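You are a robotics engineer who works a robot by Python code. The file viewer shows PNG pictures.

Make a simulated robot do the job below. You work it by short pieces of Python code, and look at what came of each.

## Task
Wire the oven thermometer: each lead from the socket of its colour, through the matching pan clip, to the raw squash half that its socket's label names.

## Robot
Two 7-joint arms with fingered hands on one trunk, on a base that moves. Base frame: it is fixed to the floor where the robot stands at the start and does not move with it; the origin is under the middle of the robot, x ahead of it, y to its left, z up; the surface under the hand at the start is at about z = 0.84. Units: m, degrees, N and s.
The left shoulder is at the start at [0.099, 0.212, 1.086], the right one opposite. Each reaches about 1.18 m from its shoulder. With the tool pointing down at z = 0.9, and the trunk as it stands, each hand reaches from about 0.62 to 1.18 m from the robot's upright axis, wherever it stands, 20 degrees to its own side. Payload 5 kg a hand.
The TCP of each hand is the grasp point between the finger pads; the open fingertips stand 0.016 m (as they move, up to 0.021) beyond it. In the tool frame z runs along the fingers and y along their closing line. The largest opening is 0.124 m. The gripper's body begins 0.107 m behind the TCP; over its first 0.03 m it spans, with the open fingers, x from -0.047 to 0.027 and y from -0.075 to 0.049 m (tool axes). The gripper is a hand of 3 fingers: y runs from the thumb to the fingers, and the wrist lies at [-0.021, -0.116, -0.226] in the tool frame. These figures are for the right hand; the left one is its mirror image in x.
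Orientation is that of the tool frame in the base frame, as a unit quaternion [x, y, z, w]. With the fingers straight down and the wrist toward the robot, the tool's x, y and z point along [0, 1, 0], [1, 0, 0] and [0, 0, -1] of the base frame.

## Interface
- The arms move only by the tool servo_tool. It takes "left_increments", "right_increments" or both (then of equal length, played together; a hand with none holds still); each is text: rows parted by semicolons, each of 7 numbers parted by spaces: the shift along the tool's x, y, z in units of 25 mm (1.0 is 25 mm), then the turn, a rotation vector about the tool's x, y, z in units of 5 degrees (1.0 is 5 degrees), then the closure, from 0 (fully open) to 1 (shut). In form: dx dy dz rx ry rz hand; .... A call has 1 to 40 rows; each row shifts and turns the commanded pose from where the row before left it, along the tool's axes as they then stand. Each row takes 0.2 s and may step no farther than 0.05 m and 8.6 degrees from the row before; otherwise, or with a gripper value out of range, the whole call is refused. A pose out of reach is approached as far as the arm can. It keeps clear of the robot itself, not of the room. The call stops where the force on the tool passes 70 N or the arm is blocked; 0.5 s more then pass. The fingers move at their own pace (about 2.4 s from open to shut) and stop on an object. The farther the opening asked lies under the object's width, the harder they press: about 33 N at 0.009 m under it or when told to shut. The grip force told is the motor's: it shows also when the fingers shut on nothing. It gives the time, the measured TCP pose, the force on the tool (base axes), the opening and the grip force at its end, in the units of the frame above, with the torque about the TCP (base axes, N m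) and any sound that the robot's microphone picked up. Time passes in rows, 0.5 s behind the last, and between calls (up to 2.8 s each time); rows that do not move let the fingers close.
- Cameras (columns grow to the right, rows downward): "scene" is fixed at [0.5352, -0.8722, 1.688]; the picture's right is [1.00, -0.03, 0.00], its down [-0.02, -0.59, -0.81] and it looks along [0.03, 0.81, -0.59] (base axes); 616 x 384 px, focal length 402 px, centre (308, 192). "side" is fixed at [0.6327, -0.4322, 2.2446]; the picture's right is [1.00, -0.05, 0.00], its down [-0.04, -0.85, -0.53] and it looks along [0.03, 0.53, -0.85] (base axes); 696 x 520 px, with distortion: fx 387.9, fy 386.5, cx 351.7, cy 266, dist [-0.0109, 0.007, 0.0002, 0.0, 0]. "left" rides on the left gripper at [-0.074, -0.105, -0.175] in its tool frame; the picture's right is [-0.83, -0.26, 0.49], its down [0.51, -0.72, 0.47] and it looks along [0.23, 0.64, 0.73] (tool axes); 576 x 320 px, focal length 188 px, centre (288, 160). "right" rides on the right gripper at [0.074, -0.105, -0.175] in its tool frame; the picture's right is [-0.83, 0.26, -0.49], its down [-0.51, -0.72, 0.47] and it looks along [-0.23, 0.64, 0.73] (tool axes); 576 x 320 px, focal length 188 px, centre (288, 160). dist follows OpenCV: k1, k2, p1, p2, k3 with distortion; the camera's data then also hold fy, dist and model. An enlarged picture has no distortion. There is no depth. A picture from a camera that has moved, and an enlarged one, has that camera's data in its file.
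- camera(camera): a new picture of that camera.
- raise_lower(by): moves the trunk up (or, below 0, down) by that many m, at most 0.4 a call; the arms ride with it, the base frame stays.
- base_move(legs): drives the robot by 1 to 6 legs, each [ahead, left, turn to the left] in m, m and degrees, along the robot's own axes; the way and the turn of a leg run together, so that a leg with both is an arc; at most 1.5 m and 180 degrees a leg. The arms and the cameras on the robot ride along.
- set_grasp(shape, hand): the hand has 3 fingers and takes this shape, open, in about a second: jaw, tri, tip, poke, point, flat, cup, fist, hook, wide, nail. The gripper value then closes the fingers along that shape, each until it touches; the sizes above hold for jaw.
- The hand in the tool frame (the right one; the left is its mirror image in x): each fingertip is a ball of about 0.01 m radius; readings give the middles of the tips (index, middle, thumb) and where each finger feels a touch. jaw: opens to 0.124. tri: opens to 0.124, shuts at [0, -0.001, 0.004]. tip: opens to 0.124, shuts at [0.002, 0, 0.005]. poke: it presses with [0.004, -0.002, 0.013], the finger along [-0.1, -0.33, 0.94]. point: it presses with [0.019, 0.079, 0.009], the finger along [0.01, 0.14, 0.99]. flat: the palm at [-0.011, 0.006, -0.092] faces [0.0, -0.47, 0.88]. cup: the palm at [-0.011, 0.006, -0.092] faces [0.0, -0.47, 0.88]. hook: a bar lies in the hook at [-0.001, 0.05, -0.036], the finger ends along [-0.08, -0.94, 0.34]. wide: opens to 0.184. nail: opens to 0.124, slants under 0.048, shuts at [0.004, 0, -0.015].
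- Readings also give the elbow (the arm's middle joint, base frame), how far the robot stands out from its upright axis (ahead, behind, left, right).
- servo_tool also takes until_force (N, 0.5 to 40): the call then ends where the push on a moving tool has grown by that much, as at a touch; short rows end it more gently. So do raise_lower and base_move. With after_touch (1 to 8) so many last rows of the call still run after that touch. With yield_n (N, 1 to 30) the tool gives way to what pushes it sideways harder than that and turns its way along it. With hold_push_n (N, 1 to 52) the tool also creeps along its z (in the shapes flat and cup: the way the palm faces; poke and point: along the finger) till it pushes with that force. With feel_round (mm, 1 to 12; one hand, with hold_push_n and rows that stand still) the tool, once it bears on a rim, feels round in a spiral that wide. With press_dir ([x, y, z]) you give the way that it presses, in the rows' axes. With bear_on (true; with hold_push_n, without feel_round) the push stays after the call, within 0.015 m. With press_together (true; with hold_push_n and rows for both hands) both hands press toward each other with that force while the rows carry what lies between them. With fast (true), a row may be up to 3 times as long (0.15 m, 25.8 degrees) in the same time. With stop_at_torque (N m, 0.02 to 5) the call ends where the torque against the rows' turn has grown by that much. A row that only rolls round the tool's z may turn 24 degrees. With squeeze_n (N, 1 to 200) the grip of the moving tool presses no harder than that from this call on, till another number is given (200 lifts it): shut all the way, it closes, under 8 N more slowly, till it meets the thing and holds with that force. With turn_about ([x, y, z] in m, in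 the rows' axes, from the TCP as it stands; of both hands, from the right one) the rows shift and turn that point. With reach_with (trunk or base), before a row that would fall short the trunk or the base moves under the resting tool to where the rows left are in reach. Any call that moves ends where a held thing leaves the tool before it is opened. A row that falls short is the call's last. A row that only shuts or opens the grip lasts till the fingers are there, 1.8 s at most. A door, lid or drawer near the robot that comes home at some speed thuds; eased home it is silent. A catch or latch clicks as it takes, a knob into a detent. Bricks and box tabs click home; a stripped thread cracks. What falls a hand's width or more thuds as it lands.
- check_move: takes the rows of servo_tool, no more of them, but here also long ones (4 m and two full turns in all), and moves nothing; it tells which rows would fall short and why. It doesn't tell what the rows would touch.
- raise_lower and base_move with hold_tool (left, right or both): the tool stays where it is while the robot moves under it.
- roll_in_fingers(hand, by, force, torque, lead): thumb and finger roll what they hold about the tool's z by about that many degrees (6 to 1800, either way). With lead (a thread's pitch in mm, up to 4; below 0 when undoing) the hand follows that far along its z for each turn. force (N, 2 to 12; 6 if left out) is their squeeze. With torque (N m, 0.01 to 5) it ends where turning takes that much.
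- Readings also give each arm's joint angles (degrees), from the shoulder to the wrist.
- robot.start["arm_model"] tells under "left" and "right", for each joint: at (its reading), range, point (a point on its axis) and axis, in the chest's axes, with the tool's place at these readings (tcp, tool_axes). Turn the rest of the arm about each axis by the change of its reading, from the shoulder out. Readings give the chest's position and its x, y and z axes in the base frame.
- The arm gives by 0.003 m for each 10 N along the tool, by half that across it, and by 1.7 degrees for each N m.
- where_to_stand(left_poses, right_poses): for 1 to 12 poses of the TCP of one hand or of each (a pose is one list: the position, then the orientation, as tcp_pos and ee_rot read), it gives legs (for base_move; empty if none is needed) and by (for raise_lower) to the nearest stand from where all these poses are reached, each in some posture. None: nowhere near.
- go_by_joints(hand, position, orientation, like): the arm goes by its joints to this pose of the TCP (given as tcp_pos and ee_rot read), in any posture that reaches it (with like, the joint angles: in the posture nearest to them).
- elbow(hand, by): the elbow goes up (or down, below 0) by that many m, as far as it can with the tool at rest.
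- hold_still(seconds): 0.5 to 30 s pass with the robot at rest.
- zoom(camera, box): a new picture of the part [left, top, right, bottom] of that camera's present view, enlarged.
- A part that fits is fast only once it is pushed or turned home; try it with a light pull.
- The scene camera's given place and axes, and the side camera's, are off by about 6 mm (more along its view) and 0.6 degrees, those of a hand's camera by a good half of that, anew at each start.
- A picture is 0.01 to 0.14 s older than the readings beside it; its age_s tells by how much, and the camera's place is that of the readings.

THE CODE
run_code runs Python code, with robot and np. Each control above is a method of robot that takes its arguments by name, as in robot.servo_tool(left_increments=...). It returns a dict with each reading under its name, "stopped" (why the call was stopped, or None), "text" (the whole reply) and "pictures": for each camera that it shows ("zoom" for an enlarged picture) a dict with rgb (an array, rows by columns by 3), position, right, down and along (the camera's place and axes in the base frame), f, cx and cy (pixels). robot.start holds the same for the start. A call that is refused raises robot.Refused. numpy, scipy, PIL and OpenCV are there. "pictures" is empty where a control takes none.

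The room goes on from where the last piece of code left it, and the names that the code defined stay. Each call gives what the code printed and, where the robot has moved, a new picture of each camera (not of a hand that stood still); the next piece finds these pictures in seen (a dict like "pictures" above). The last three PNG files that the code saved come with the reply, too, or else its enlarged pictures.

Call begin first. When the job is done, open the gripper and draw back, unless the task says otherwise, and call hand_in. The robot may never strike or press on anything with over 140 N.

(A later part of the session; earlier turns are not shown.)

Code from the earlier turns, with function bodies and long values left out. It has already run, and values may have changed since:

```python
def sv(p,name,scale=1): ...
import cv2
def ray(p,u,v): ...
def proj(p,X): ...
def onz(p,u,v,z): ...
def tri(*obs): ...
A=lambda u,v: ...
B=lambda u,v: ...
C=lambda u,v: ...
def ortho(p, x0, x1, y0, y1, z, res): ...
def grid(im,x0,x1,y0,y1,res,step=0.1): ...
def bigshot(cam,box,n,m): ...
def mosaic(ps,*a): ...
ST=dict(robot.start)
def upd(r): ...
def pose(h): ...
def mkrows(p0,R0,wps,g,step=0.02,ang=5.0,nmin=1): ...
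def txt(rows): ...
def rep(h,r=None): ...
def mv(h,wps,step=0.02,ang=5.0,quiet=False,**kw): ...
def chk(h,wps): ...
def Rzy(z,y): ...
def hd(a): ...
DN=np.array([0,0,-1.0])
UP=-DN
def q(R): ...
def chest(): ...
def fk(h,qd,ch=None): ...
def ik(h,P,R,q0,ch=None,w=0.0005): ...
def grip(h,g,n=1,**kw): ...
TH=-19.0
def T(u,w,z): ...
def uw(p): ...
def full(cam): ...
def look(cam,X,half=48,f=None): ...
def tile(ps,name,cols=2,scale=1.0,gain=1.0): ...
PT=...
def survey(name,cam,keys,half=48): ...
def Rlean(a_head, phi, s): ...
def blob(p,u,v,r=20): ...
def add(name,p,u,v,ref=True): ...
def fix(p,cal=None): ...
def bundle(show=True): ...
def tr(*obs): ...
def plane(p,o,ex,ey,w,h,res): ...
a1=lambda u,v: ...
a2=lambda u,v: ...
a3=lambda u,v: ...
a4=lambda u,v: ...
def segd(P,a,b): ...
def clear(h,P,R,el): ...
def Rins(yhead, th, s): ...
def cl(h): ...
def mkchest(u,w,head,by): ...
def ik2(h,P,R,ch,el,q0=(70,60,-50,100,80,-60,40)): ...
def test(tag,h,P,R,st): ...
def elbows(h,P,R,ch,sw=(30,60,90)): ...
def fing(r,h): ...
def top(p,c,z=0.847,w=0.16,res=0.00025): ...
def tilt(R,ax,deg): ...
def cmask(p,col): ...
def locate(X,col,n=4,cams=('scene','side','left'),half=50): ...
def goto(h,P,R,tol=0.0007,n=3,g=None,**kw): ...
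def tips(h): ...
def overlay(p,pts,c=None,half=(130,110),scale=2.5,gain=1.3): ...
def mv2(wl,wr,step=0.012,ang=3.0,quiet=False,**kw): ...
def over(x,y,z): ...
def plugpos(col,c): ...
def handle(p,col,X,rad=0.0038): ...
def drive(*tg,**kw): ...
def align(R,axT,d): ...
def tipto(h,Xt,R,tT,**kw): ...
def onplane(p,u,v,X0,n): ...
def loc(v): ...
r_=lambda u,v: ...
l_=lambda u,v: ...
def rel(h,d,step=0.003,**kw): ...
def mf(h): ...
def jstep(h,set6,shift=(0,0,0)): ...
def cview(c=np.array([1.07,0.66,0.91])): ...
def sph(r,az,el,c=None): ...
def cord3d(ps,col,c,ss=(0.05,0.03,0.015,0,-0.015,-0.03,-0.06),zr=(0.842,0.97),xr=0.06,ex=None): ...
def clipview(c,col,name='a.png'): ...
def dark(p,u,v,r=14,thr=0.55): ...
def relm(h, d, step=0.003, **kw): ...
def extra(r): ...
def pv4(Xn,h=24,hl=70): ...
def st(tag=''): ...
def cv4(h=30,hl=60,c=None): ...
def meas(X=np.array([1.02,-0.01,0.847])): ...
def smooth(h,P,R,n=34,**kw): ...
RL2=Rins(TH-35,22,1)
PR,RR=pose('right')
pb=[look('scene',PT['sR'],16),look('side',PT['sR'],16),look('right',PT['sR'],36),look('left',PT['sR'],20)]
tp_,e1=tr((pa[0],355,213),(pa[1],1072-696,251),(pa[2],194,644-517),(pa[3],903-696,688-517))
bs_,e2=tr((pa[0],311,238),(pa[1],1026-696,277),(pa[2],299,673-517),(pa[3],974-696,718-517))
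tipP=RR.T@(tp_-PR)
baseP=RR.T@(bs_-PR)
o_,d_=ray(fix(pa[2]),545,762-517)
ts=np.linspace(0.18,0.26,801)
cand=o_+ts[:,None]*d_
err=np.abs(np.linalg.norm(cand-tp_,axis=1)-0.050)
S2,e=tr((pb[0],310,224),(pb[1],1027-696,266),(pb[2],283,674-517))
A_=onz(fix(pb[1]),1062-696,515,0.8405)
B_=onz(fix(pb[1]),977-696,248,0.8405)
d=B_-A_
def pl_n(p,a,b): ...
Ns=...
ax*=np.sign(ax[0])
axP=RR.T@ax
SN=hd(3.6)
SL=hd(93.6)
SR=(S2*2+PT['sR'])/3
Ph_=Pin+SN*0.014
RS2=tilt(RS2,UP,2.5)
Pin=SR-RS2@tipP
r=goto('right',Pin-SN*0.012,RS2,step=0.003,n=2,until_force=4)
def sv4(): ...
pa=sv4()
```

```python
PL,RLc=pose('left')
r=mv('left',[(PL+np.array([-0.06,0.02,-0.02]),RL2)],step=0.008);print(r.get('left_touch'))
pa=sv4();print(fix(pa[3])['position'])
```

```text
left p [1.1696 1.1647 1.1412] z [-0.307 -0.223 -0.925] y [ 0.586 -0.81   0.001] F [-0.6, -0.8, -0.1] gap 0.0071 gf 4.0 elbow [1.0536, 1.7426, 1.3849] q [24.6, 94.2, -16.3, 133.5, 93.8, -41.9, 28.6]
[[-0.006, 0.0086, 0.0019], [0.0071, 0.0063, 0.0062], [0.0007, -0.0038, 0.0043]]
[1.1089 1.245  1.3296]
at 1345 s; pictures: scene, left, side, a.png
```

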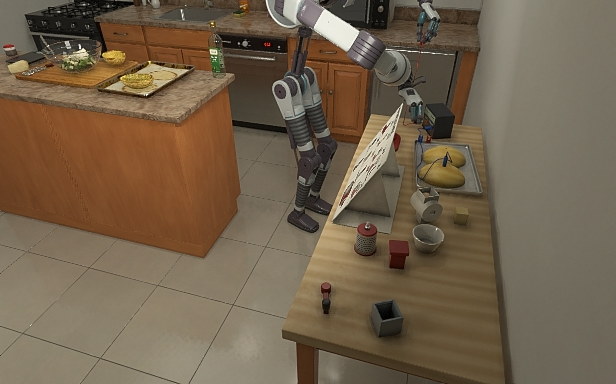

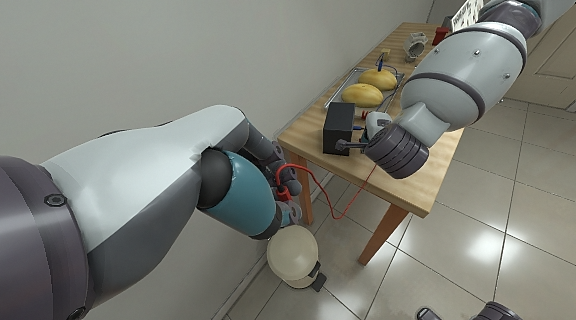

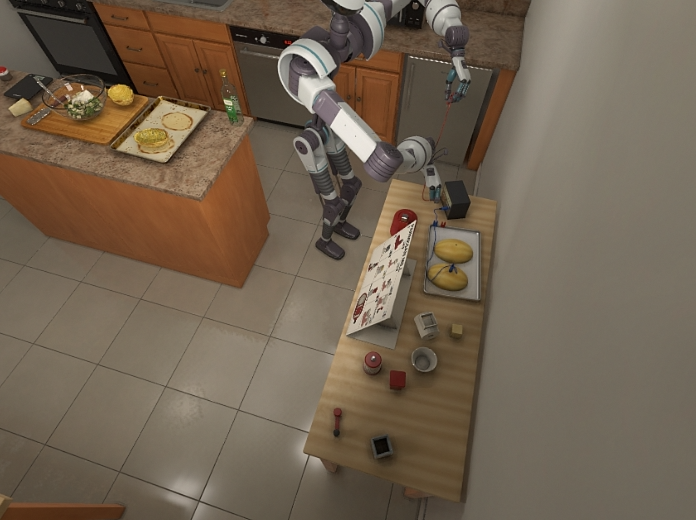

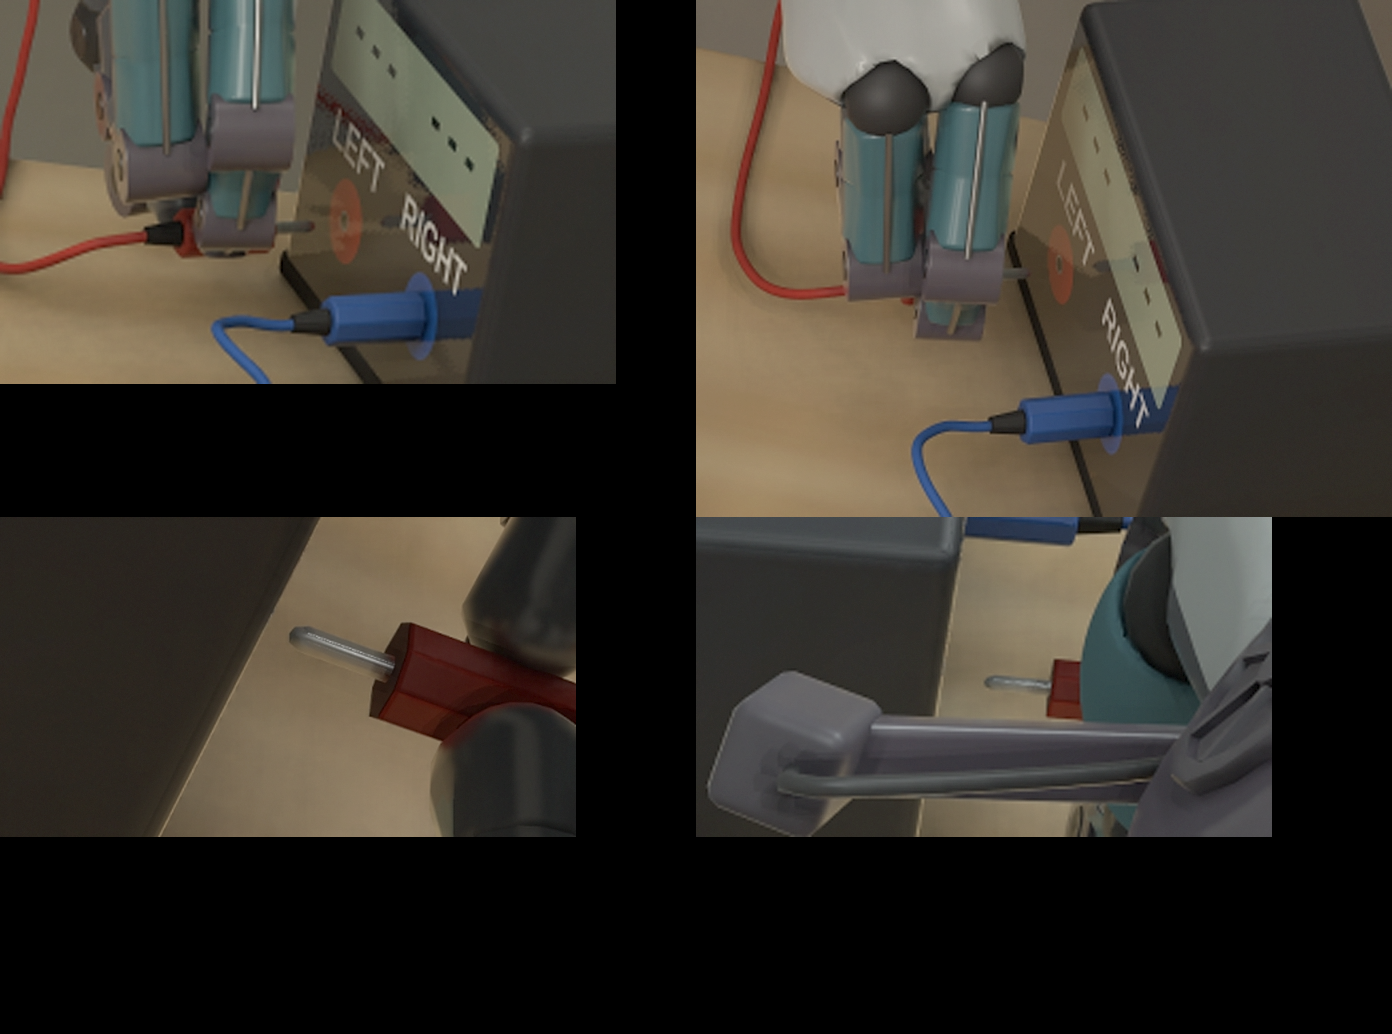

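```python
def loc3(v): return np.round([v@SN*1000,v@SL*1000,v[2]*1000],1)
T_,e=tr((pa[0],314,227),(pa[1],1031-696,272),(pa[2],289,634-517),(pa[3],985-696,682-517));print(T_,e,loc3(T_-SR),loc3(T_-S2))
S3,e=tr((pa[0],345,219),(pa[1],1060-696,265));print(S3,e,loc3(S3-SR))
T3,e=tr((pa[0],314,227),(pa[1],1031-696,272));print(loc3(T3-S3),e)
M3,e=tr((pa[0],347.5,224.5),(pa[1],1062.5-696,270));print(loc3(M3-S3),e)
PR,RR=pose('right');print(loc3(PR+RR@tipP-SR))
im=[cv2.resize(np.asarray(pa[0]['rgb'])[170:280,260:420],None,fx=4,fy=4,interpolation=cv2.INTER_CUBIC),cv2.resize(np.asarray(pa[1]['rgb'])[215:325,290:450],None,fx=4,fy=4,interpolation=cv2.INTER_CUBIC)]
tile(im,'a.png',2,1.0,1.5)
```

```text
[1.119  0.781  0.8753] [0.1 0.2 0.3 0.3] [-9.7 -2.6  0.3] [-10.   -3.4   0.9]
[1.1279 0.782  0.877 ] [0. 0.] [-0.8 -2.1  2. ]
[-8.7  0.  -2.1] [0.1 0.1]
[ 0.7 -0.9 -1.3] [0.1 0.1]
[-11.3  -1.9  -0.7]
at 1345 s; pictures: a.png
```

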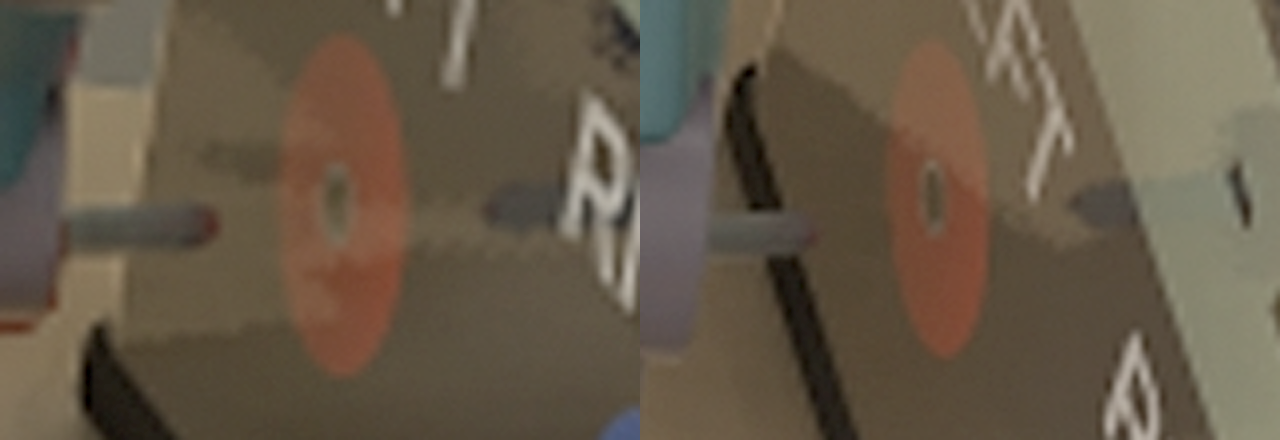

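```python
r=relm('right',SL*0.0017+UP*0.0005+SN*0.006,step=0.0015,until_force=3);rep('right')
pa=sv4()
im=[cv2.resize(np.asarray(pa[0]['rgb'])[170:280,260:420],None,fx=4,fy=4,interpolation=cv2.INTER_CUBIC),cv2.resize(np.asarray(pa[1]['rgb'])[215:325,290:450],None,fx=4,fy=4,interpolation=cv2.INTER_CUBIC)]
tile(im,'b.png',2,1.0,1.5)
```

```text
right p [1.0923 0.7768 0.8676] z [ 0.14  -0.337 -0.931] y [-0.057 -0.942  0.332] F [-0.4, 0.7, -0.1] gap 0.0053 gf 10.1 elbow [0.8075, 0.653, 1.2436] q [90.4, 20.2, -117.2, 104.8, 35.5, -110.7, 154.5]
at 1346 s; pictures: scene, right, side, a.png, b.png
```

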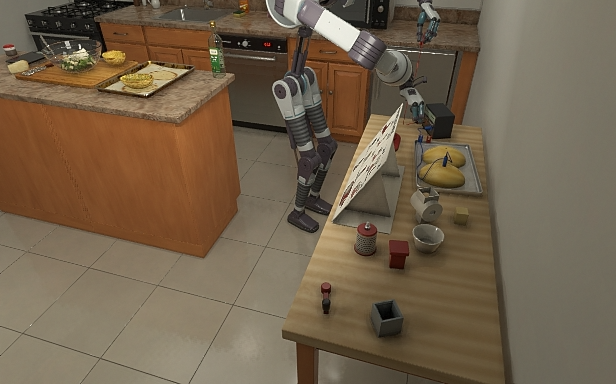

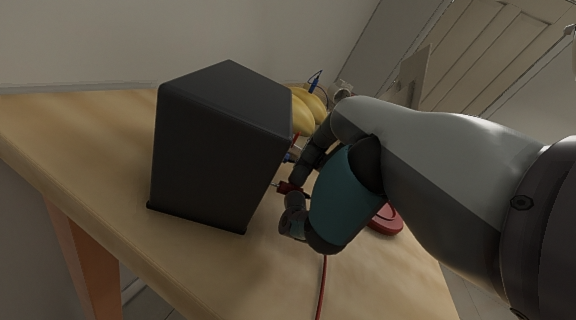

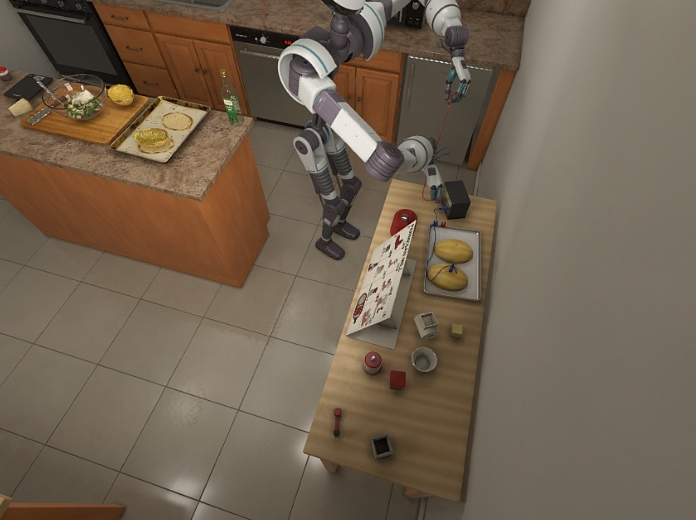

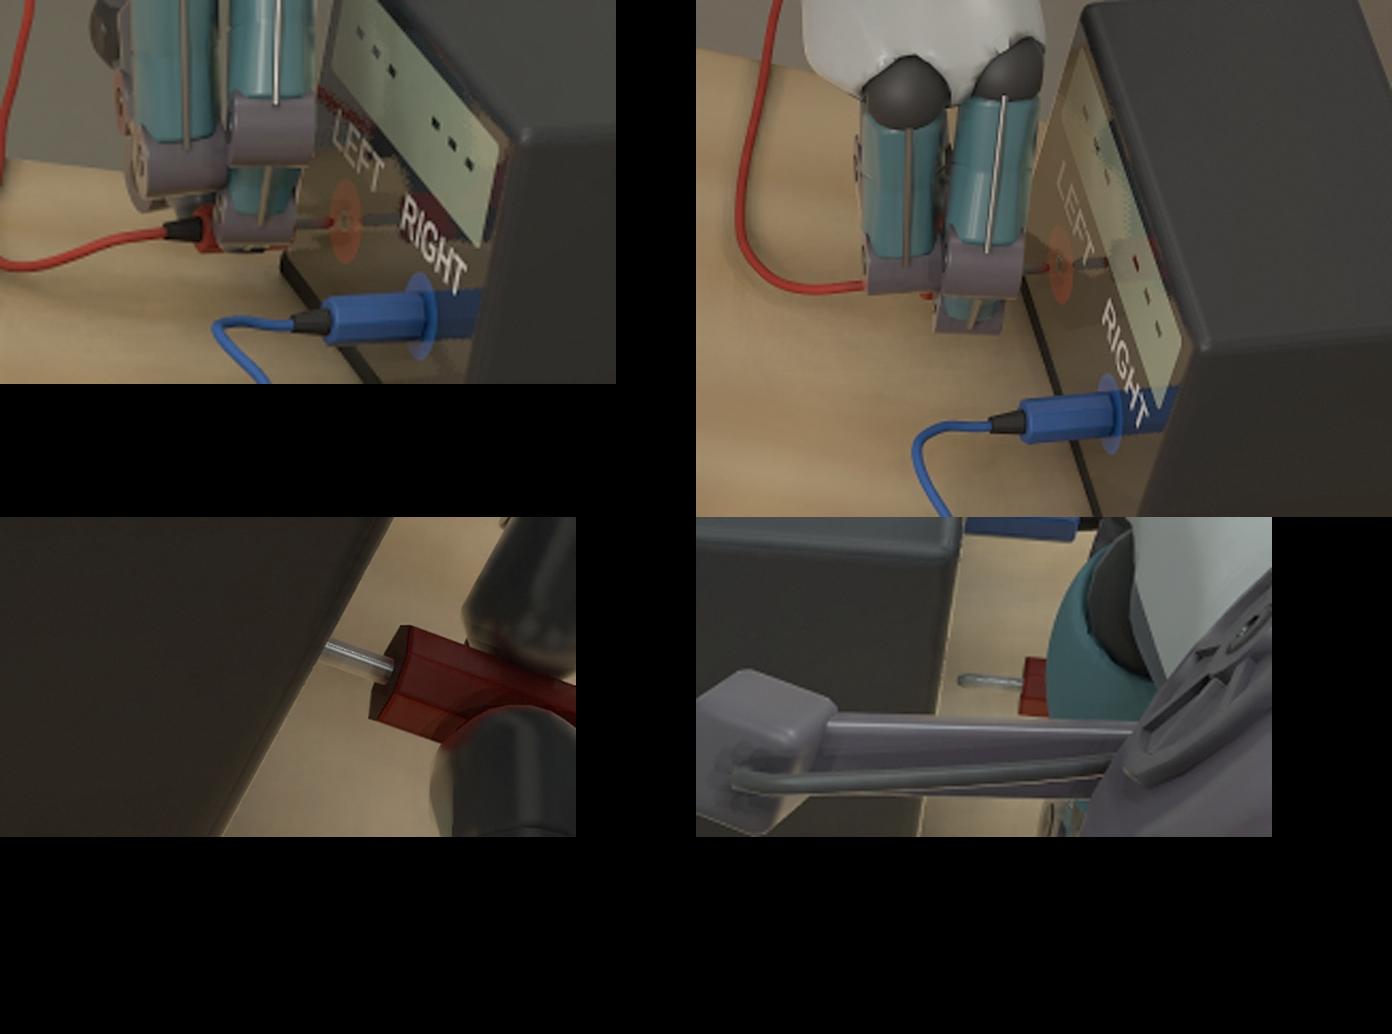

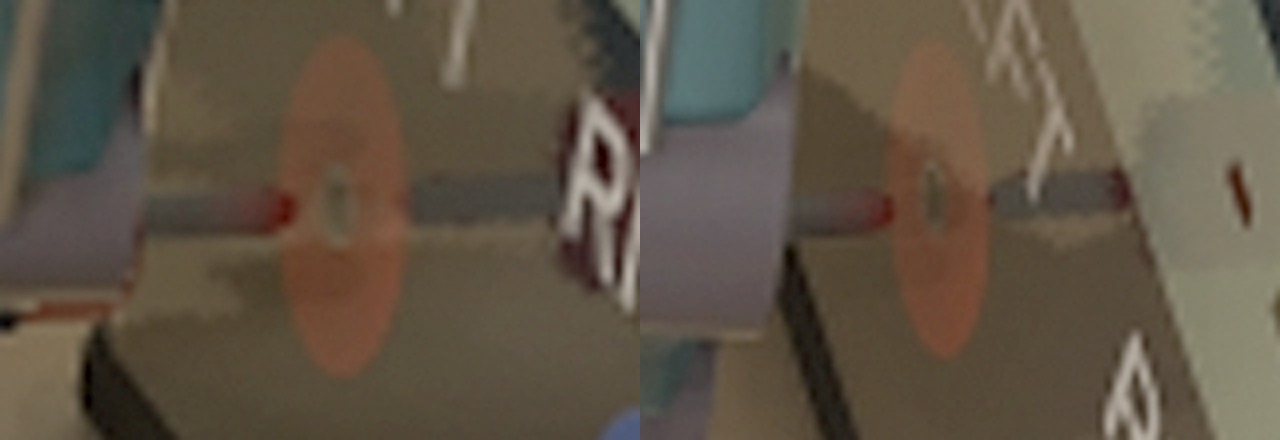

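```python
P0=pose('right')[0]
r=relm('right',SL*0.0004+SN*0.002,step=0.001,until_force=3)
for i in range(4):
    r=relm('right',SN*0.002,step=0.001,until_force=4)
    f=mf('right');print(i,loc3(pose('right')[0]-P0),np.round([f@SN,f@SL,f[2]],1),r['stopped'] is not None)
    if r['stopped'] or abs(f).max()>4: break
pa=sv4()
```

```text
0 [ 4.1  0.1 -1.1] [ 0.  -0.1 -0.3] False
1 [4.3 0.  0.3] [-0.8  0.4 -0.7] False
2 [ 6.6  1.1 -0.3] [-1.3  0.1 -0.2] False
3 [ 9.4  0.2 -0.1] [-3.2  0.3 -0.3] False
at 1354 s; pictures: scene, right, side, a.png
```

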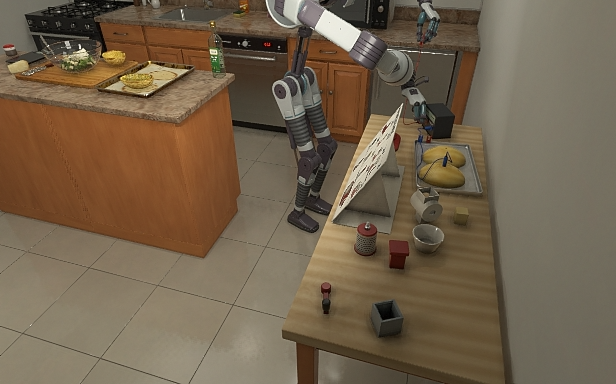

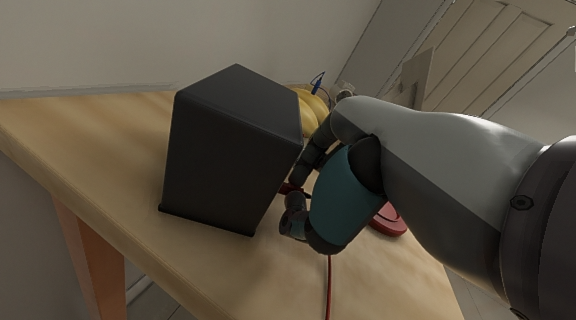

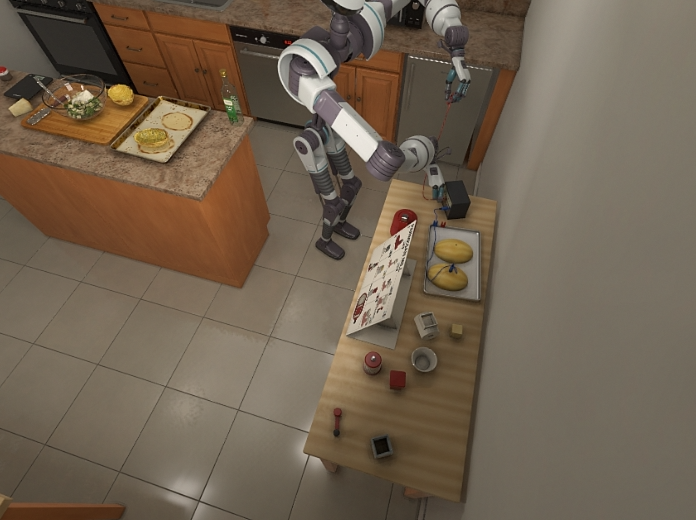

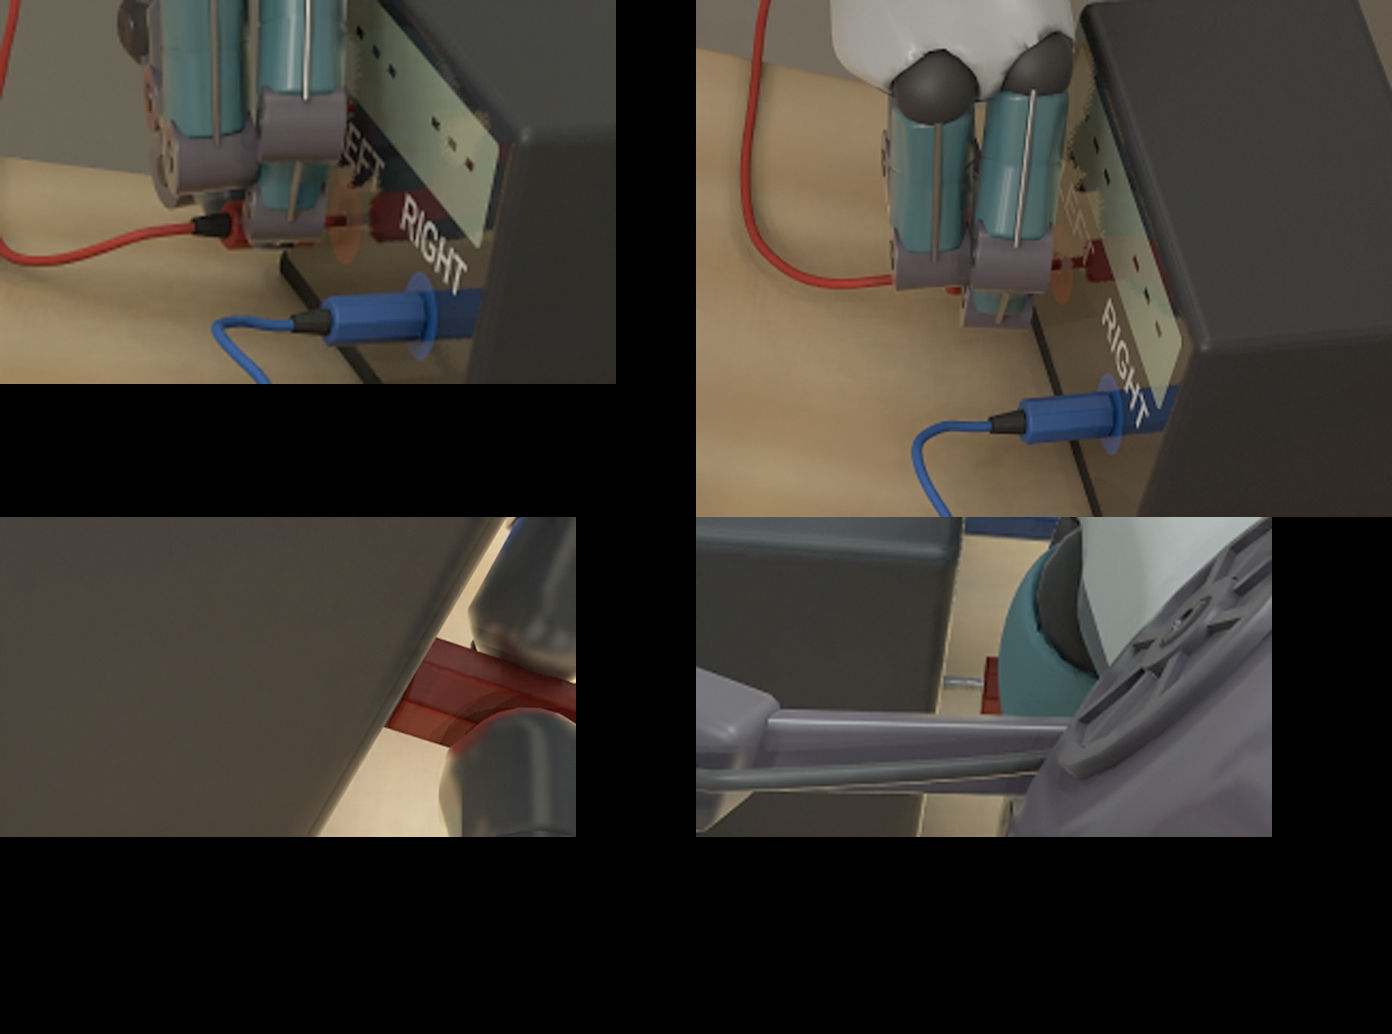

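```python
r=grip('right',1.0,n=2,squeeze_n=18);print(r.get('right_touch'),ST['right_finger_gap'],ST['right_grasp_force'])
for i in range(10):
    r=relm('right',SN*0.0015,step=0.00075,until_force=10)
    sn='snap' in r['text']
    r2=upd(robot.hold_still(seconds=0.6));f=np.array(ST['right_mean force']);sn=sn or 'snap' in r2['text']
    print(i,loc3(pose('right')[0]-P0),np.round([f@SN,f@SL,f[2]],1),r['stopped'] is not None,sn,np.round(np.array([t for t in r2.get('right_touch') if t])*1000).tolist())
    if sn or r['stopped'] or abs(f).max()>15: break
pa=sv4()
```

```text
[[0.0053, 0.0035, -0.0107], None, [0.0057, -0.0078, -0.0115]] 0.005 17.8
0 [9.9 0.8 0.7] [-3.7 -0.9  0.1] False False [[6.0, 4.0, -11.0], [5.0, -9.0, -11.0]]
1 [11.6 -0.3 -0.5] [-4.9  0.2 -0.2] False False [[6.0, 4.0, -11.0], [6.0, -8.0, -11.0]]
2 [11.8  0.8 -0.1] [-5.9  1.6  0. ] False False [[5.0, 4.0, -12.0], [5.0, -8.0, -11.0]]
3 [14.1  0.5 -0.6] [-7.5  1.  -0.3] False False [[5.0, 4.0, -11.0], [5.0, -7.0, -11.0]]
4 [13.1  3.  -0.5] [-8.4  0.8  0.1] False False [[5.0, 4.0, -11.0], [5.0, -7.0, -11.0]]
5 [15.8  1.5 -1.5] [-7.8  1.2  0.2] False False [[5.0, 4.0, -11.0], [5.0, -8.0, -10.0]]
6 [16.6  1.4  0.1] [-8.5  1.8 -0.1] False False [[6.0, 4.0, -11.0], [5.0, -9.0, -10.0]]
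7 [18.4  1.5 -0.7] [-6.6  2.1 -0.2] False False [[5.0, 4.0, -12.0], [5.0, -8.0, -11.0]]
  >> heard: snap
8 [20.6  3.  -0.7] [-6.6  2.9 -0.4] False True [[5.0, 4.0, -11.0], [6.0, -8.0, -10.0]]
at 1366 s; pictures: scene, right, side, a.png
```

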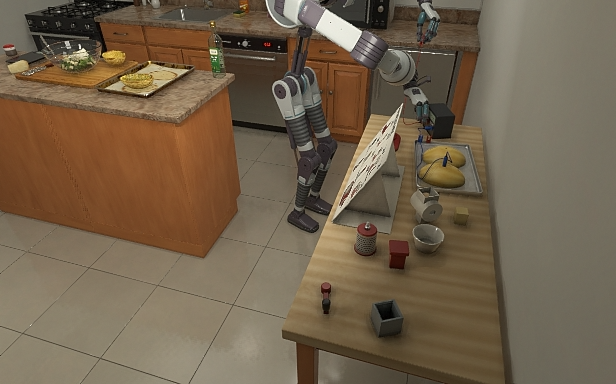

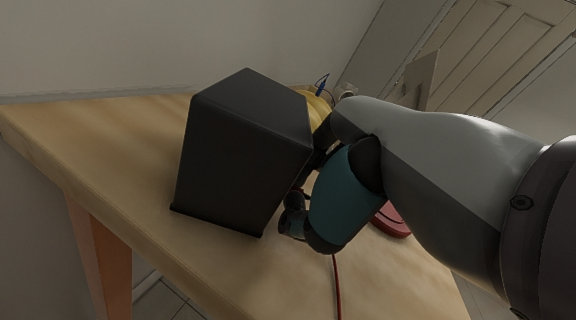

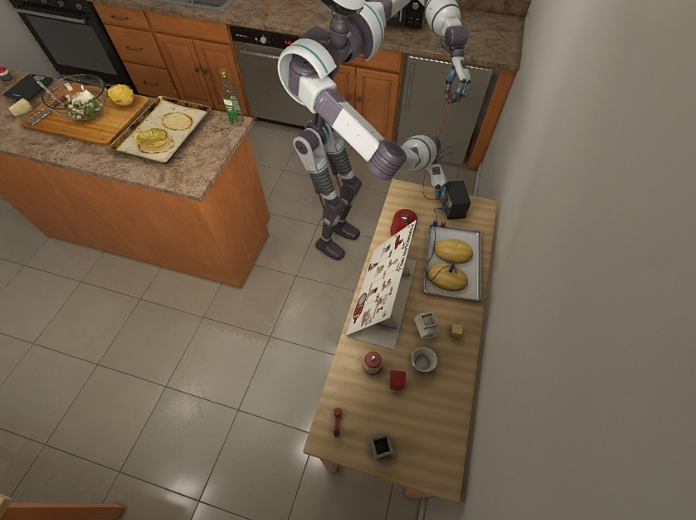

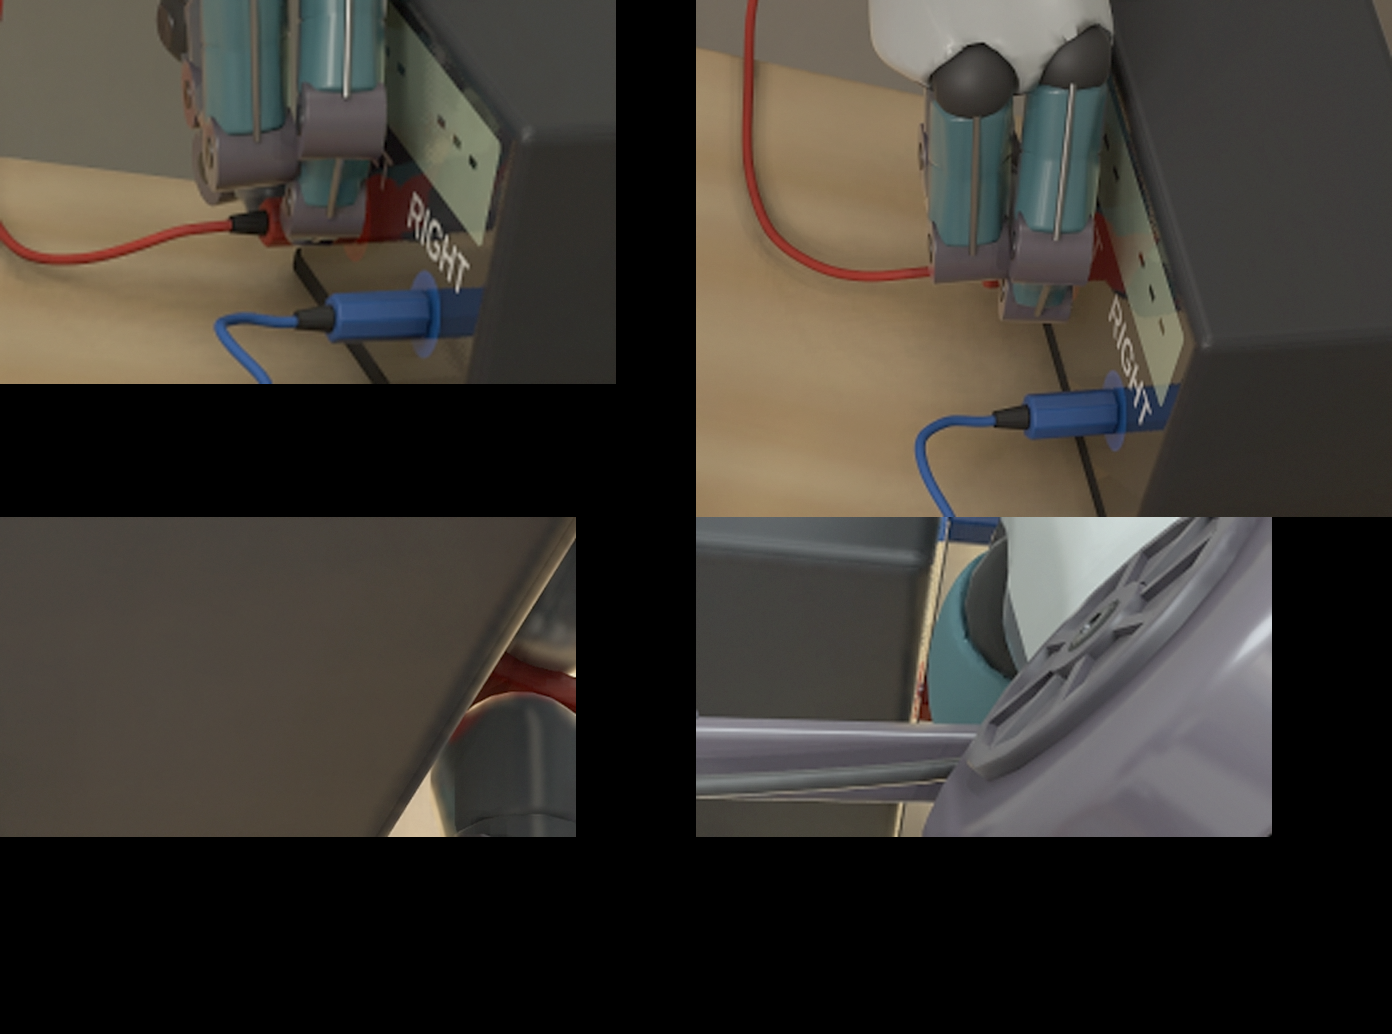

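```python
r=relm('right',-SN*0.0015,step=0.00075);print(mf('right'))
for g in (0.92,0.86,0.80): r=grip('right',g,n=2);print(g,ST['right_finger_gap'],ST['right_force'],r.get('right_touch'))
PR,RR=pose('right')
r=relm('right',-SN*0.004,step=0.002,until_force=3)
r=relm('right',-RR[:,2]*0.03-SN*0.006,step=0.003,until_force=3);print(r['stopped'])
r=relm('right',UP*0.05-SN*0.04,step=0.006,until_force=3);rep('right')
pb=[look('scene',SR,24),look('side',SR,24),look('right',SR,60),look('left',SR,24)]
tile(pb,'b.png',2,1.0,1.3)
```

```text
[-4.14  3.33 -0.73]
0.92 0.0105 [0.3, 0.0, 0.3] [None, None, [0.0039, -0.0071, -0.0118]]
0.86 0.0174 [0.5, -0.2, 0.7] None
0.8 0.0231 [-0.4, -0.9, 0.9] None
None
right p [1.0592 0.7869 0.9448] z [ 0.147 -0.336 -0.93 ] y [-0.05  -0.942  0.332] F [-0.8, 0.0, -0.3] gap 0.0231 gf 0.1 elbow [0.803, 0.6313, 1.3032] q [97.9, 22.8, -117.4, 115.7, 42.1, -115.1, 157.4]
at 1378 s; pictures: scene, right, side, b.png
```

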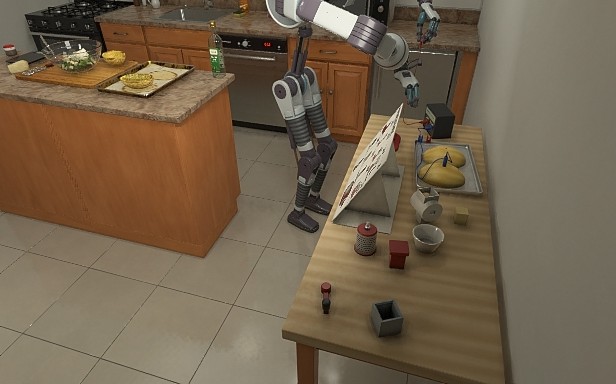

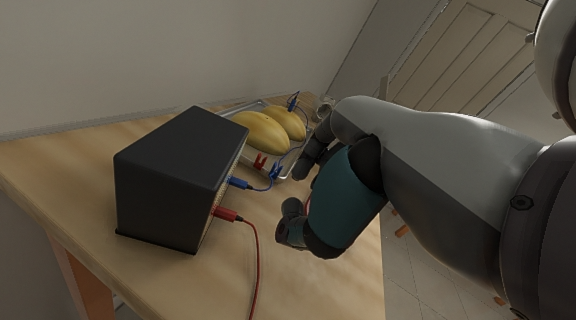

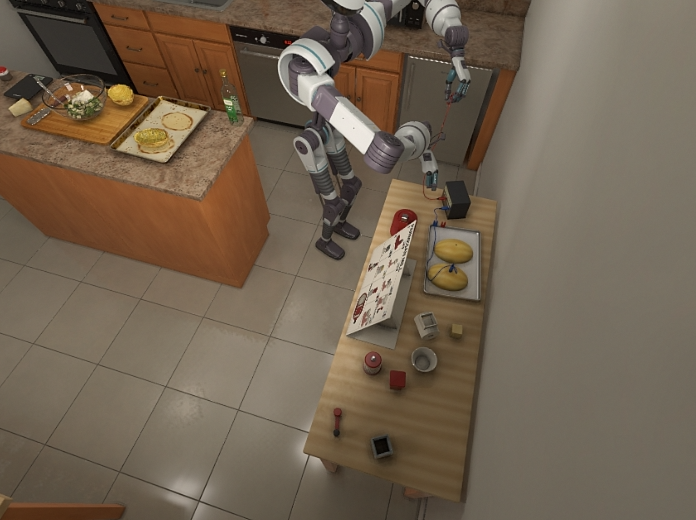

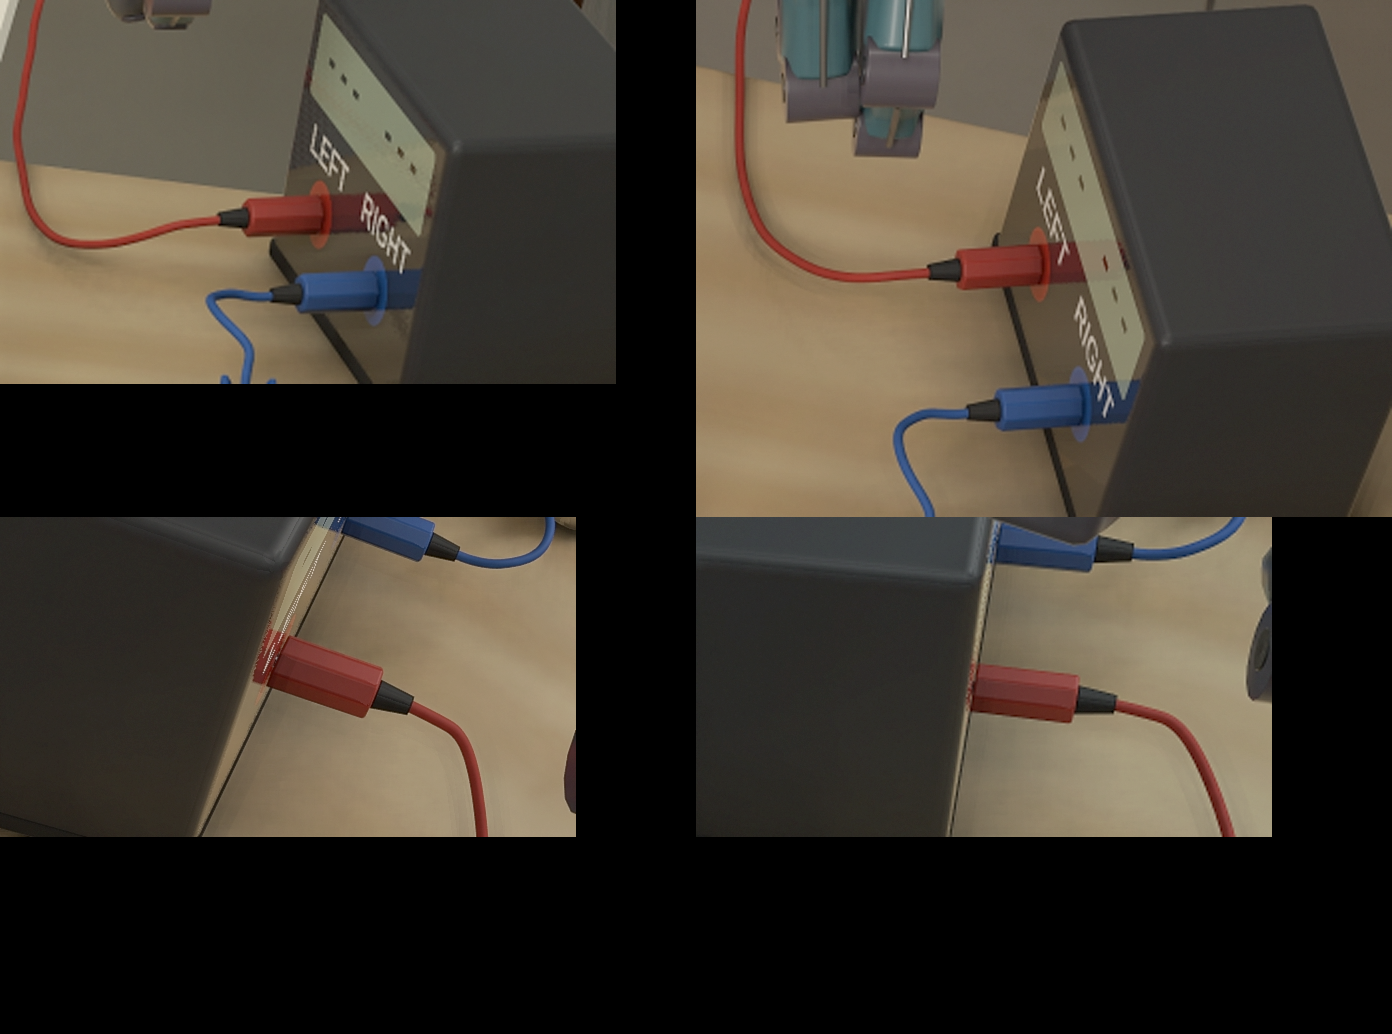

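```python
JR=SR+SN*0.003-SN*0.036
wr=[(np.array([1.0,0.76,1.10]),Rlean(10,15,1)),(np.array([0.9,0.62,1.3]),Rzy(DN,hd(-50))),(np.array([0.69,0.565,1.38]),Rzy(DN,hd(-16)))]
print(chk('right',wr)['text'])
mv('right',wr,step=0.018,ang=3.5);cl('right')
wl=[(np.array([1.13,1.02,1.25]),RL2),(np.array([1.06,0.86,1.36]),Rins(TH-25,22,1))]
print([np.linalg.norm(w_[0]-JR).round(3) for w_ in wl],chk('left',wl)['text'])
r=mv('left',wl,step=0.01,ang=2);cl('left');print(r.get('left_touch'))
```

```text
every row is in reach
right fingertips at the last pose, as now bent (base frame): [[0.715, 0.564, 1.397], [0.684, 0.555, 1.44], [0.67, 0.574, 1.399]]
right p [0.6915 0.5669 1.3858] z [-0.001 -0.008 -1.   ] y [ 0.961 -0.277  0.001] F [0.0, 0.1, 0.3] gap 0.0231 gf 0.1 elbow [0.2269, 0.6314, 1.3383] q [142.3, 97.5, -89.1, 122.5, 102.0, -90.0, 10.1]
right card/wall clearance [0.392 0.541]
[np.float64(0.445), np.float64(0.492)] every row is in reach
left fingertips at the last pose, as now bent (base frame): [[1.063, 0.841, 1.36], [1.078, 0.859, 1.351], [1.052, 0.867, 1.358]]
left p [1.0621 0.86   1.3612] z [-0.263 -0.268 -0.927] y [ 0.721 -0.693 -0.004] F [-0.1, 0.3, -0.6] gap 0.007 gf 4.8 elbow [1.2291, 1.3132, 1.2893] q [89.9, 31.3, -45.4, 123.4, 68.6, -99.0, 76.1]
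left card/wall clearance [0.496 0.275]
[[-0.005, 0.009, 0.0023], [0.0074, 0.0069, 0.0062], [-0.0003, -0.0039, 0.0041]]
at 1395 s; pictures: scene, right, left, side
```

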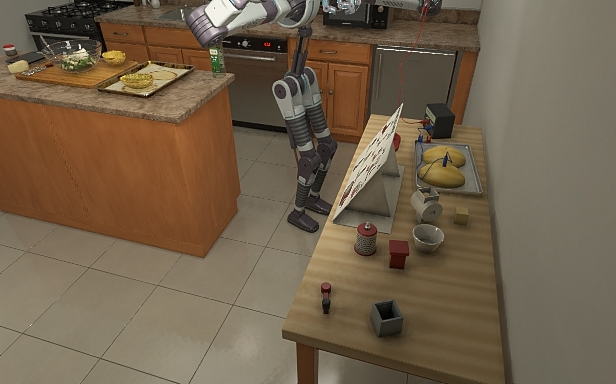

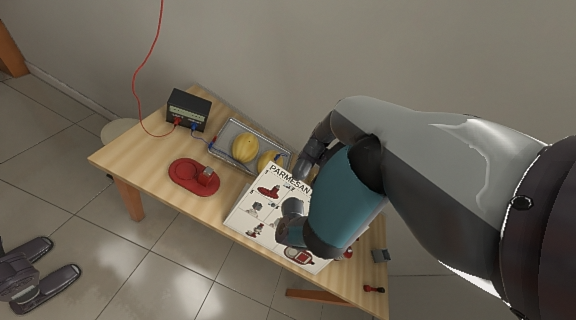

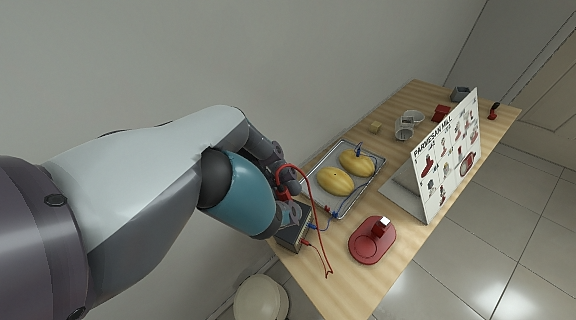

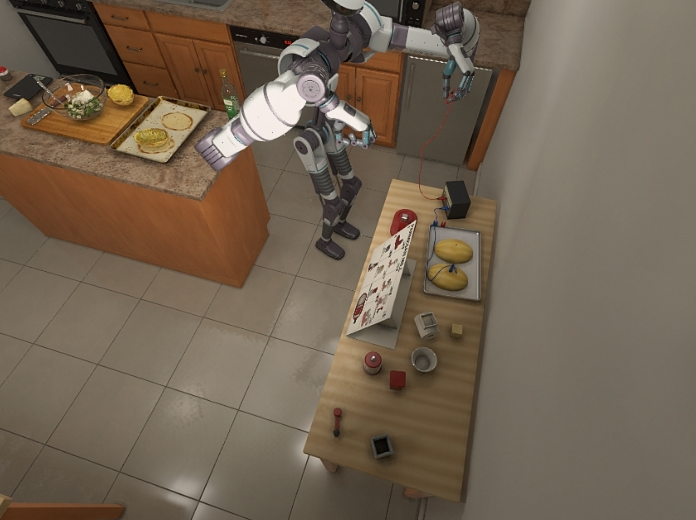

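```python
r=upd(robot.elbow(hand='left',by=0.2));rep('left')
b_=T(0.92,0.17,0);r=drive((b_[0],b_[1],-19),hold_tool='left');rep('left');print(r.get('left_touch'))
r=upd(robot.elbow(hand='left',by=0.15));rep('left');rep('right');print(uw(pose('right')[0]))
JB=JR
ps=cview(np.array([1.07,0.72,0.92]))
```

```text
left p [1.0625 0.8597 1.3609] z [-0.263 -0.268 -0.927] y [ 0.721 -0.693 -0.004] F [0.2, -0.9, -0.2] gap 0.0072 gf 4.2 elbow [1.219, 1.4155, 1.4849] q [122.5, 43.9, -83.7, 123.4, 82.1, -69.5, 83.8]
[0.4627, 0.811, -19.4] None [0.628, 0.26, 0.745, 0.767]
left p [1.0609 0.8553 1.3613] z [-0.258 -0.272 -0.927] y [ 0.722 -0.692  0.003] F [-0.5, 0.7, -0.1] gap 0.0072 gf 4.2 elbow [0.8555, 1.3763, 1.4016] q [117.2, 73.6, -78.1, 118.0, 108.6, -68.0, 30.4]
[[-0.0055, 0.0091, 0.0025], [0.0081, 0.0068, 0.0052], [0.0005, -0.0037, 0.0036]]
left p [1.0609 0.8561 1.3599] z [-0.258 -0.27  -0.927] y [ 0.722 -0.692  0.001] F [-0.1, -0.8, 0.1] gap 0.0069 gf 4.4 elbow [0.8022, 1.3756, 1.5293] q [168.9, 67.1, -139.8, 118.0, 123.9, -50.6, 20.5]
right p [0.7018 0.2204 1.3828] z [-0.001 -0.01  -1.   ] y [ 1.    -0.011 -0.001] F [0.7, -0.9, 0.2] gap 0.0231 gf 0.0 elbow [0.2377, 0.1584, 1.3387] q [142.1, 97.5, -87.9, 122.4, 102.2, -90.3, 10.2]
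[0.4369 0.5918 1.3828]
dist 0.492 [[-0.0059, 0.0096, 0.0015], [0.007, 0.0072, 0.0063], [-0.0005, -0.004, 0.0043]] 0.0069
at 1410 s; pictures: scene, right, left, side, a.png
```

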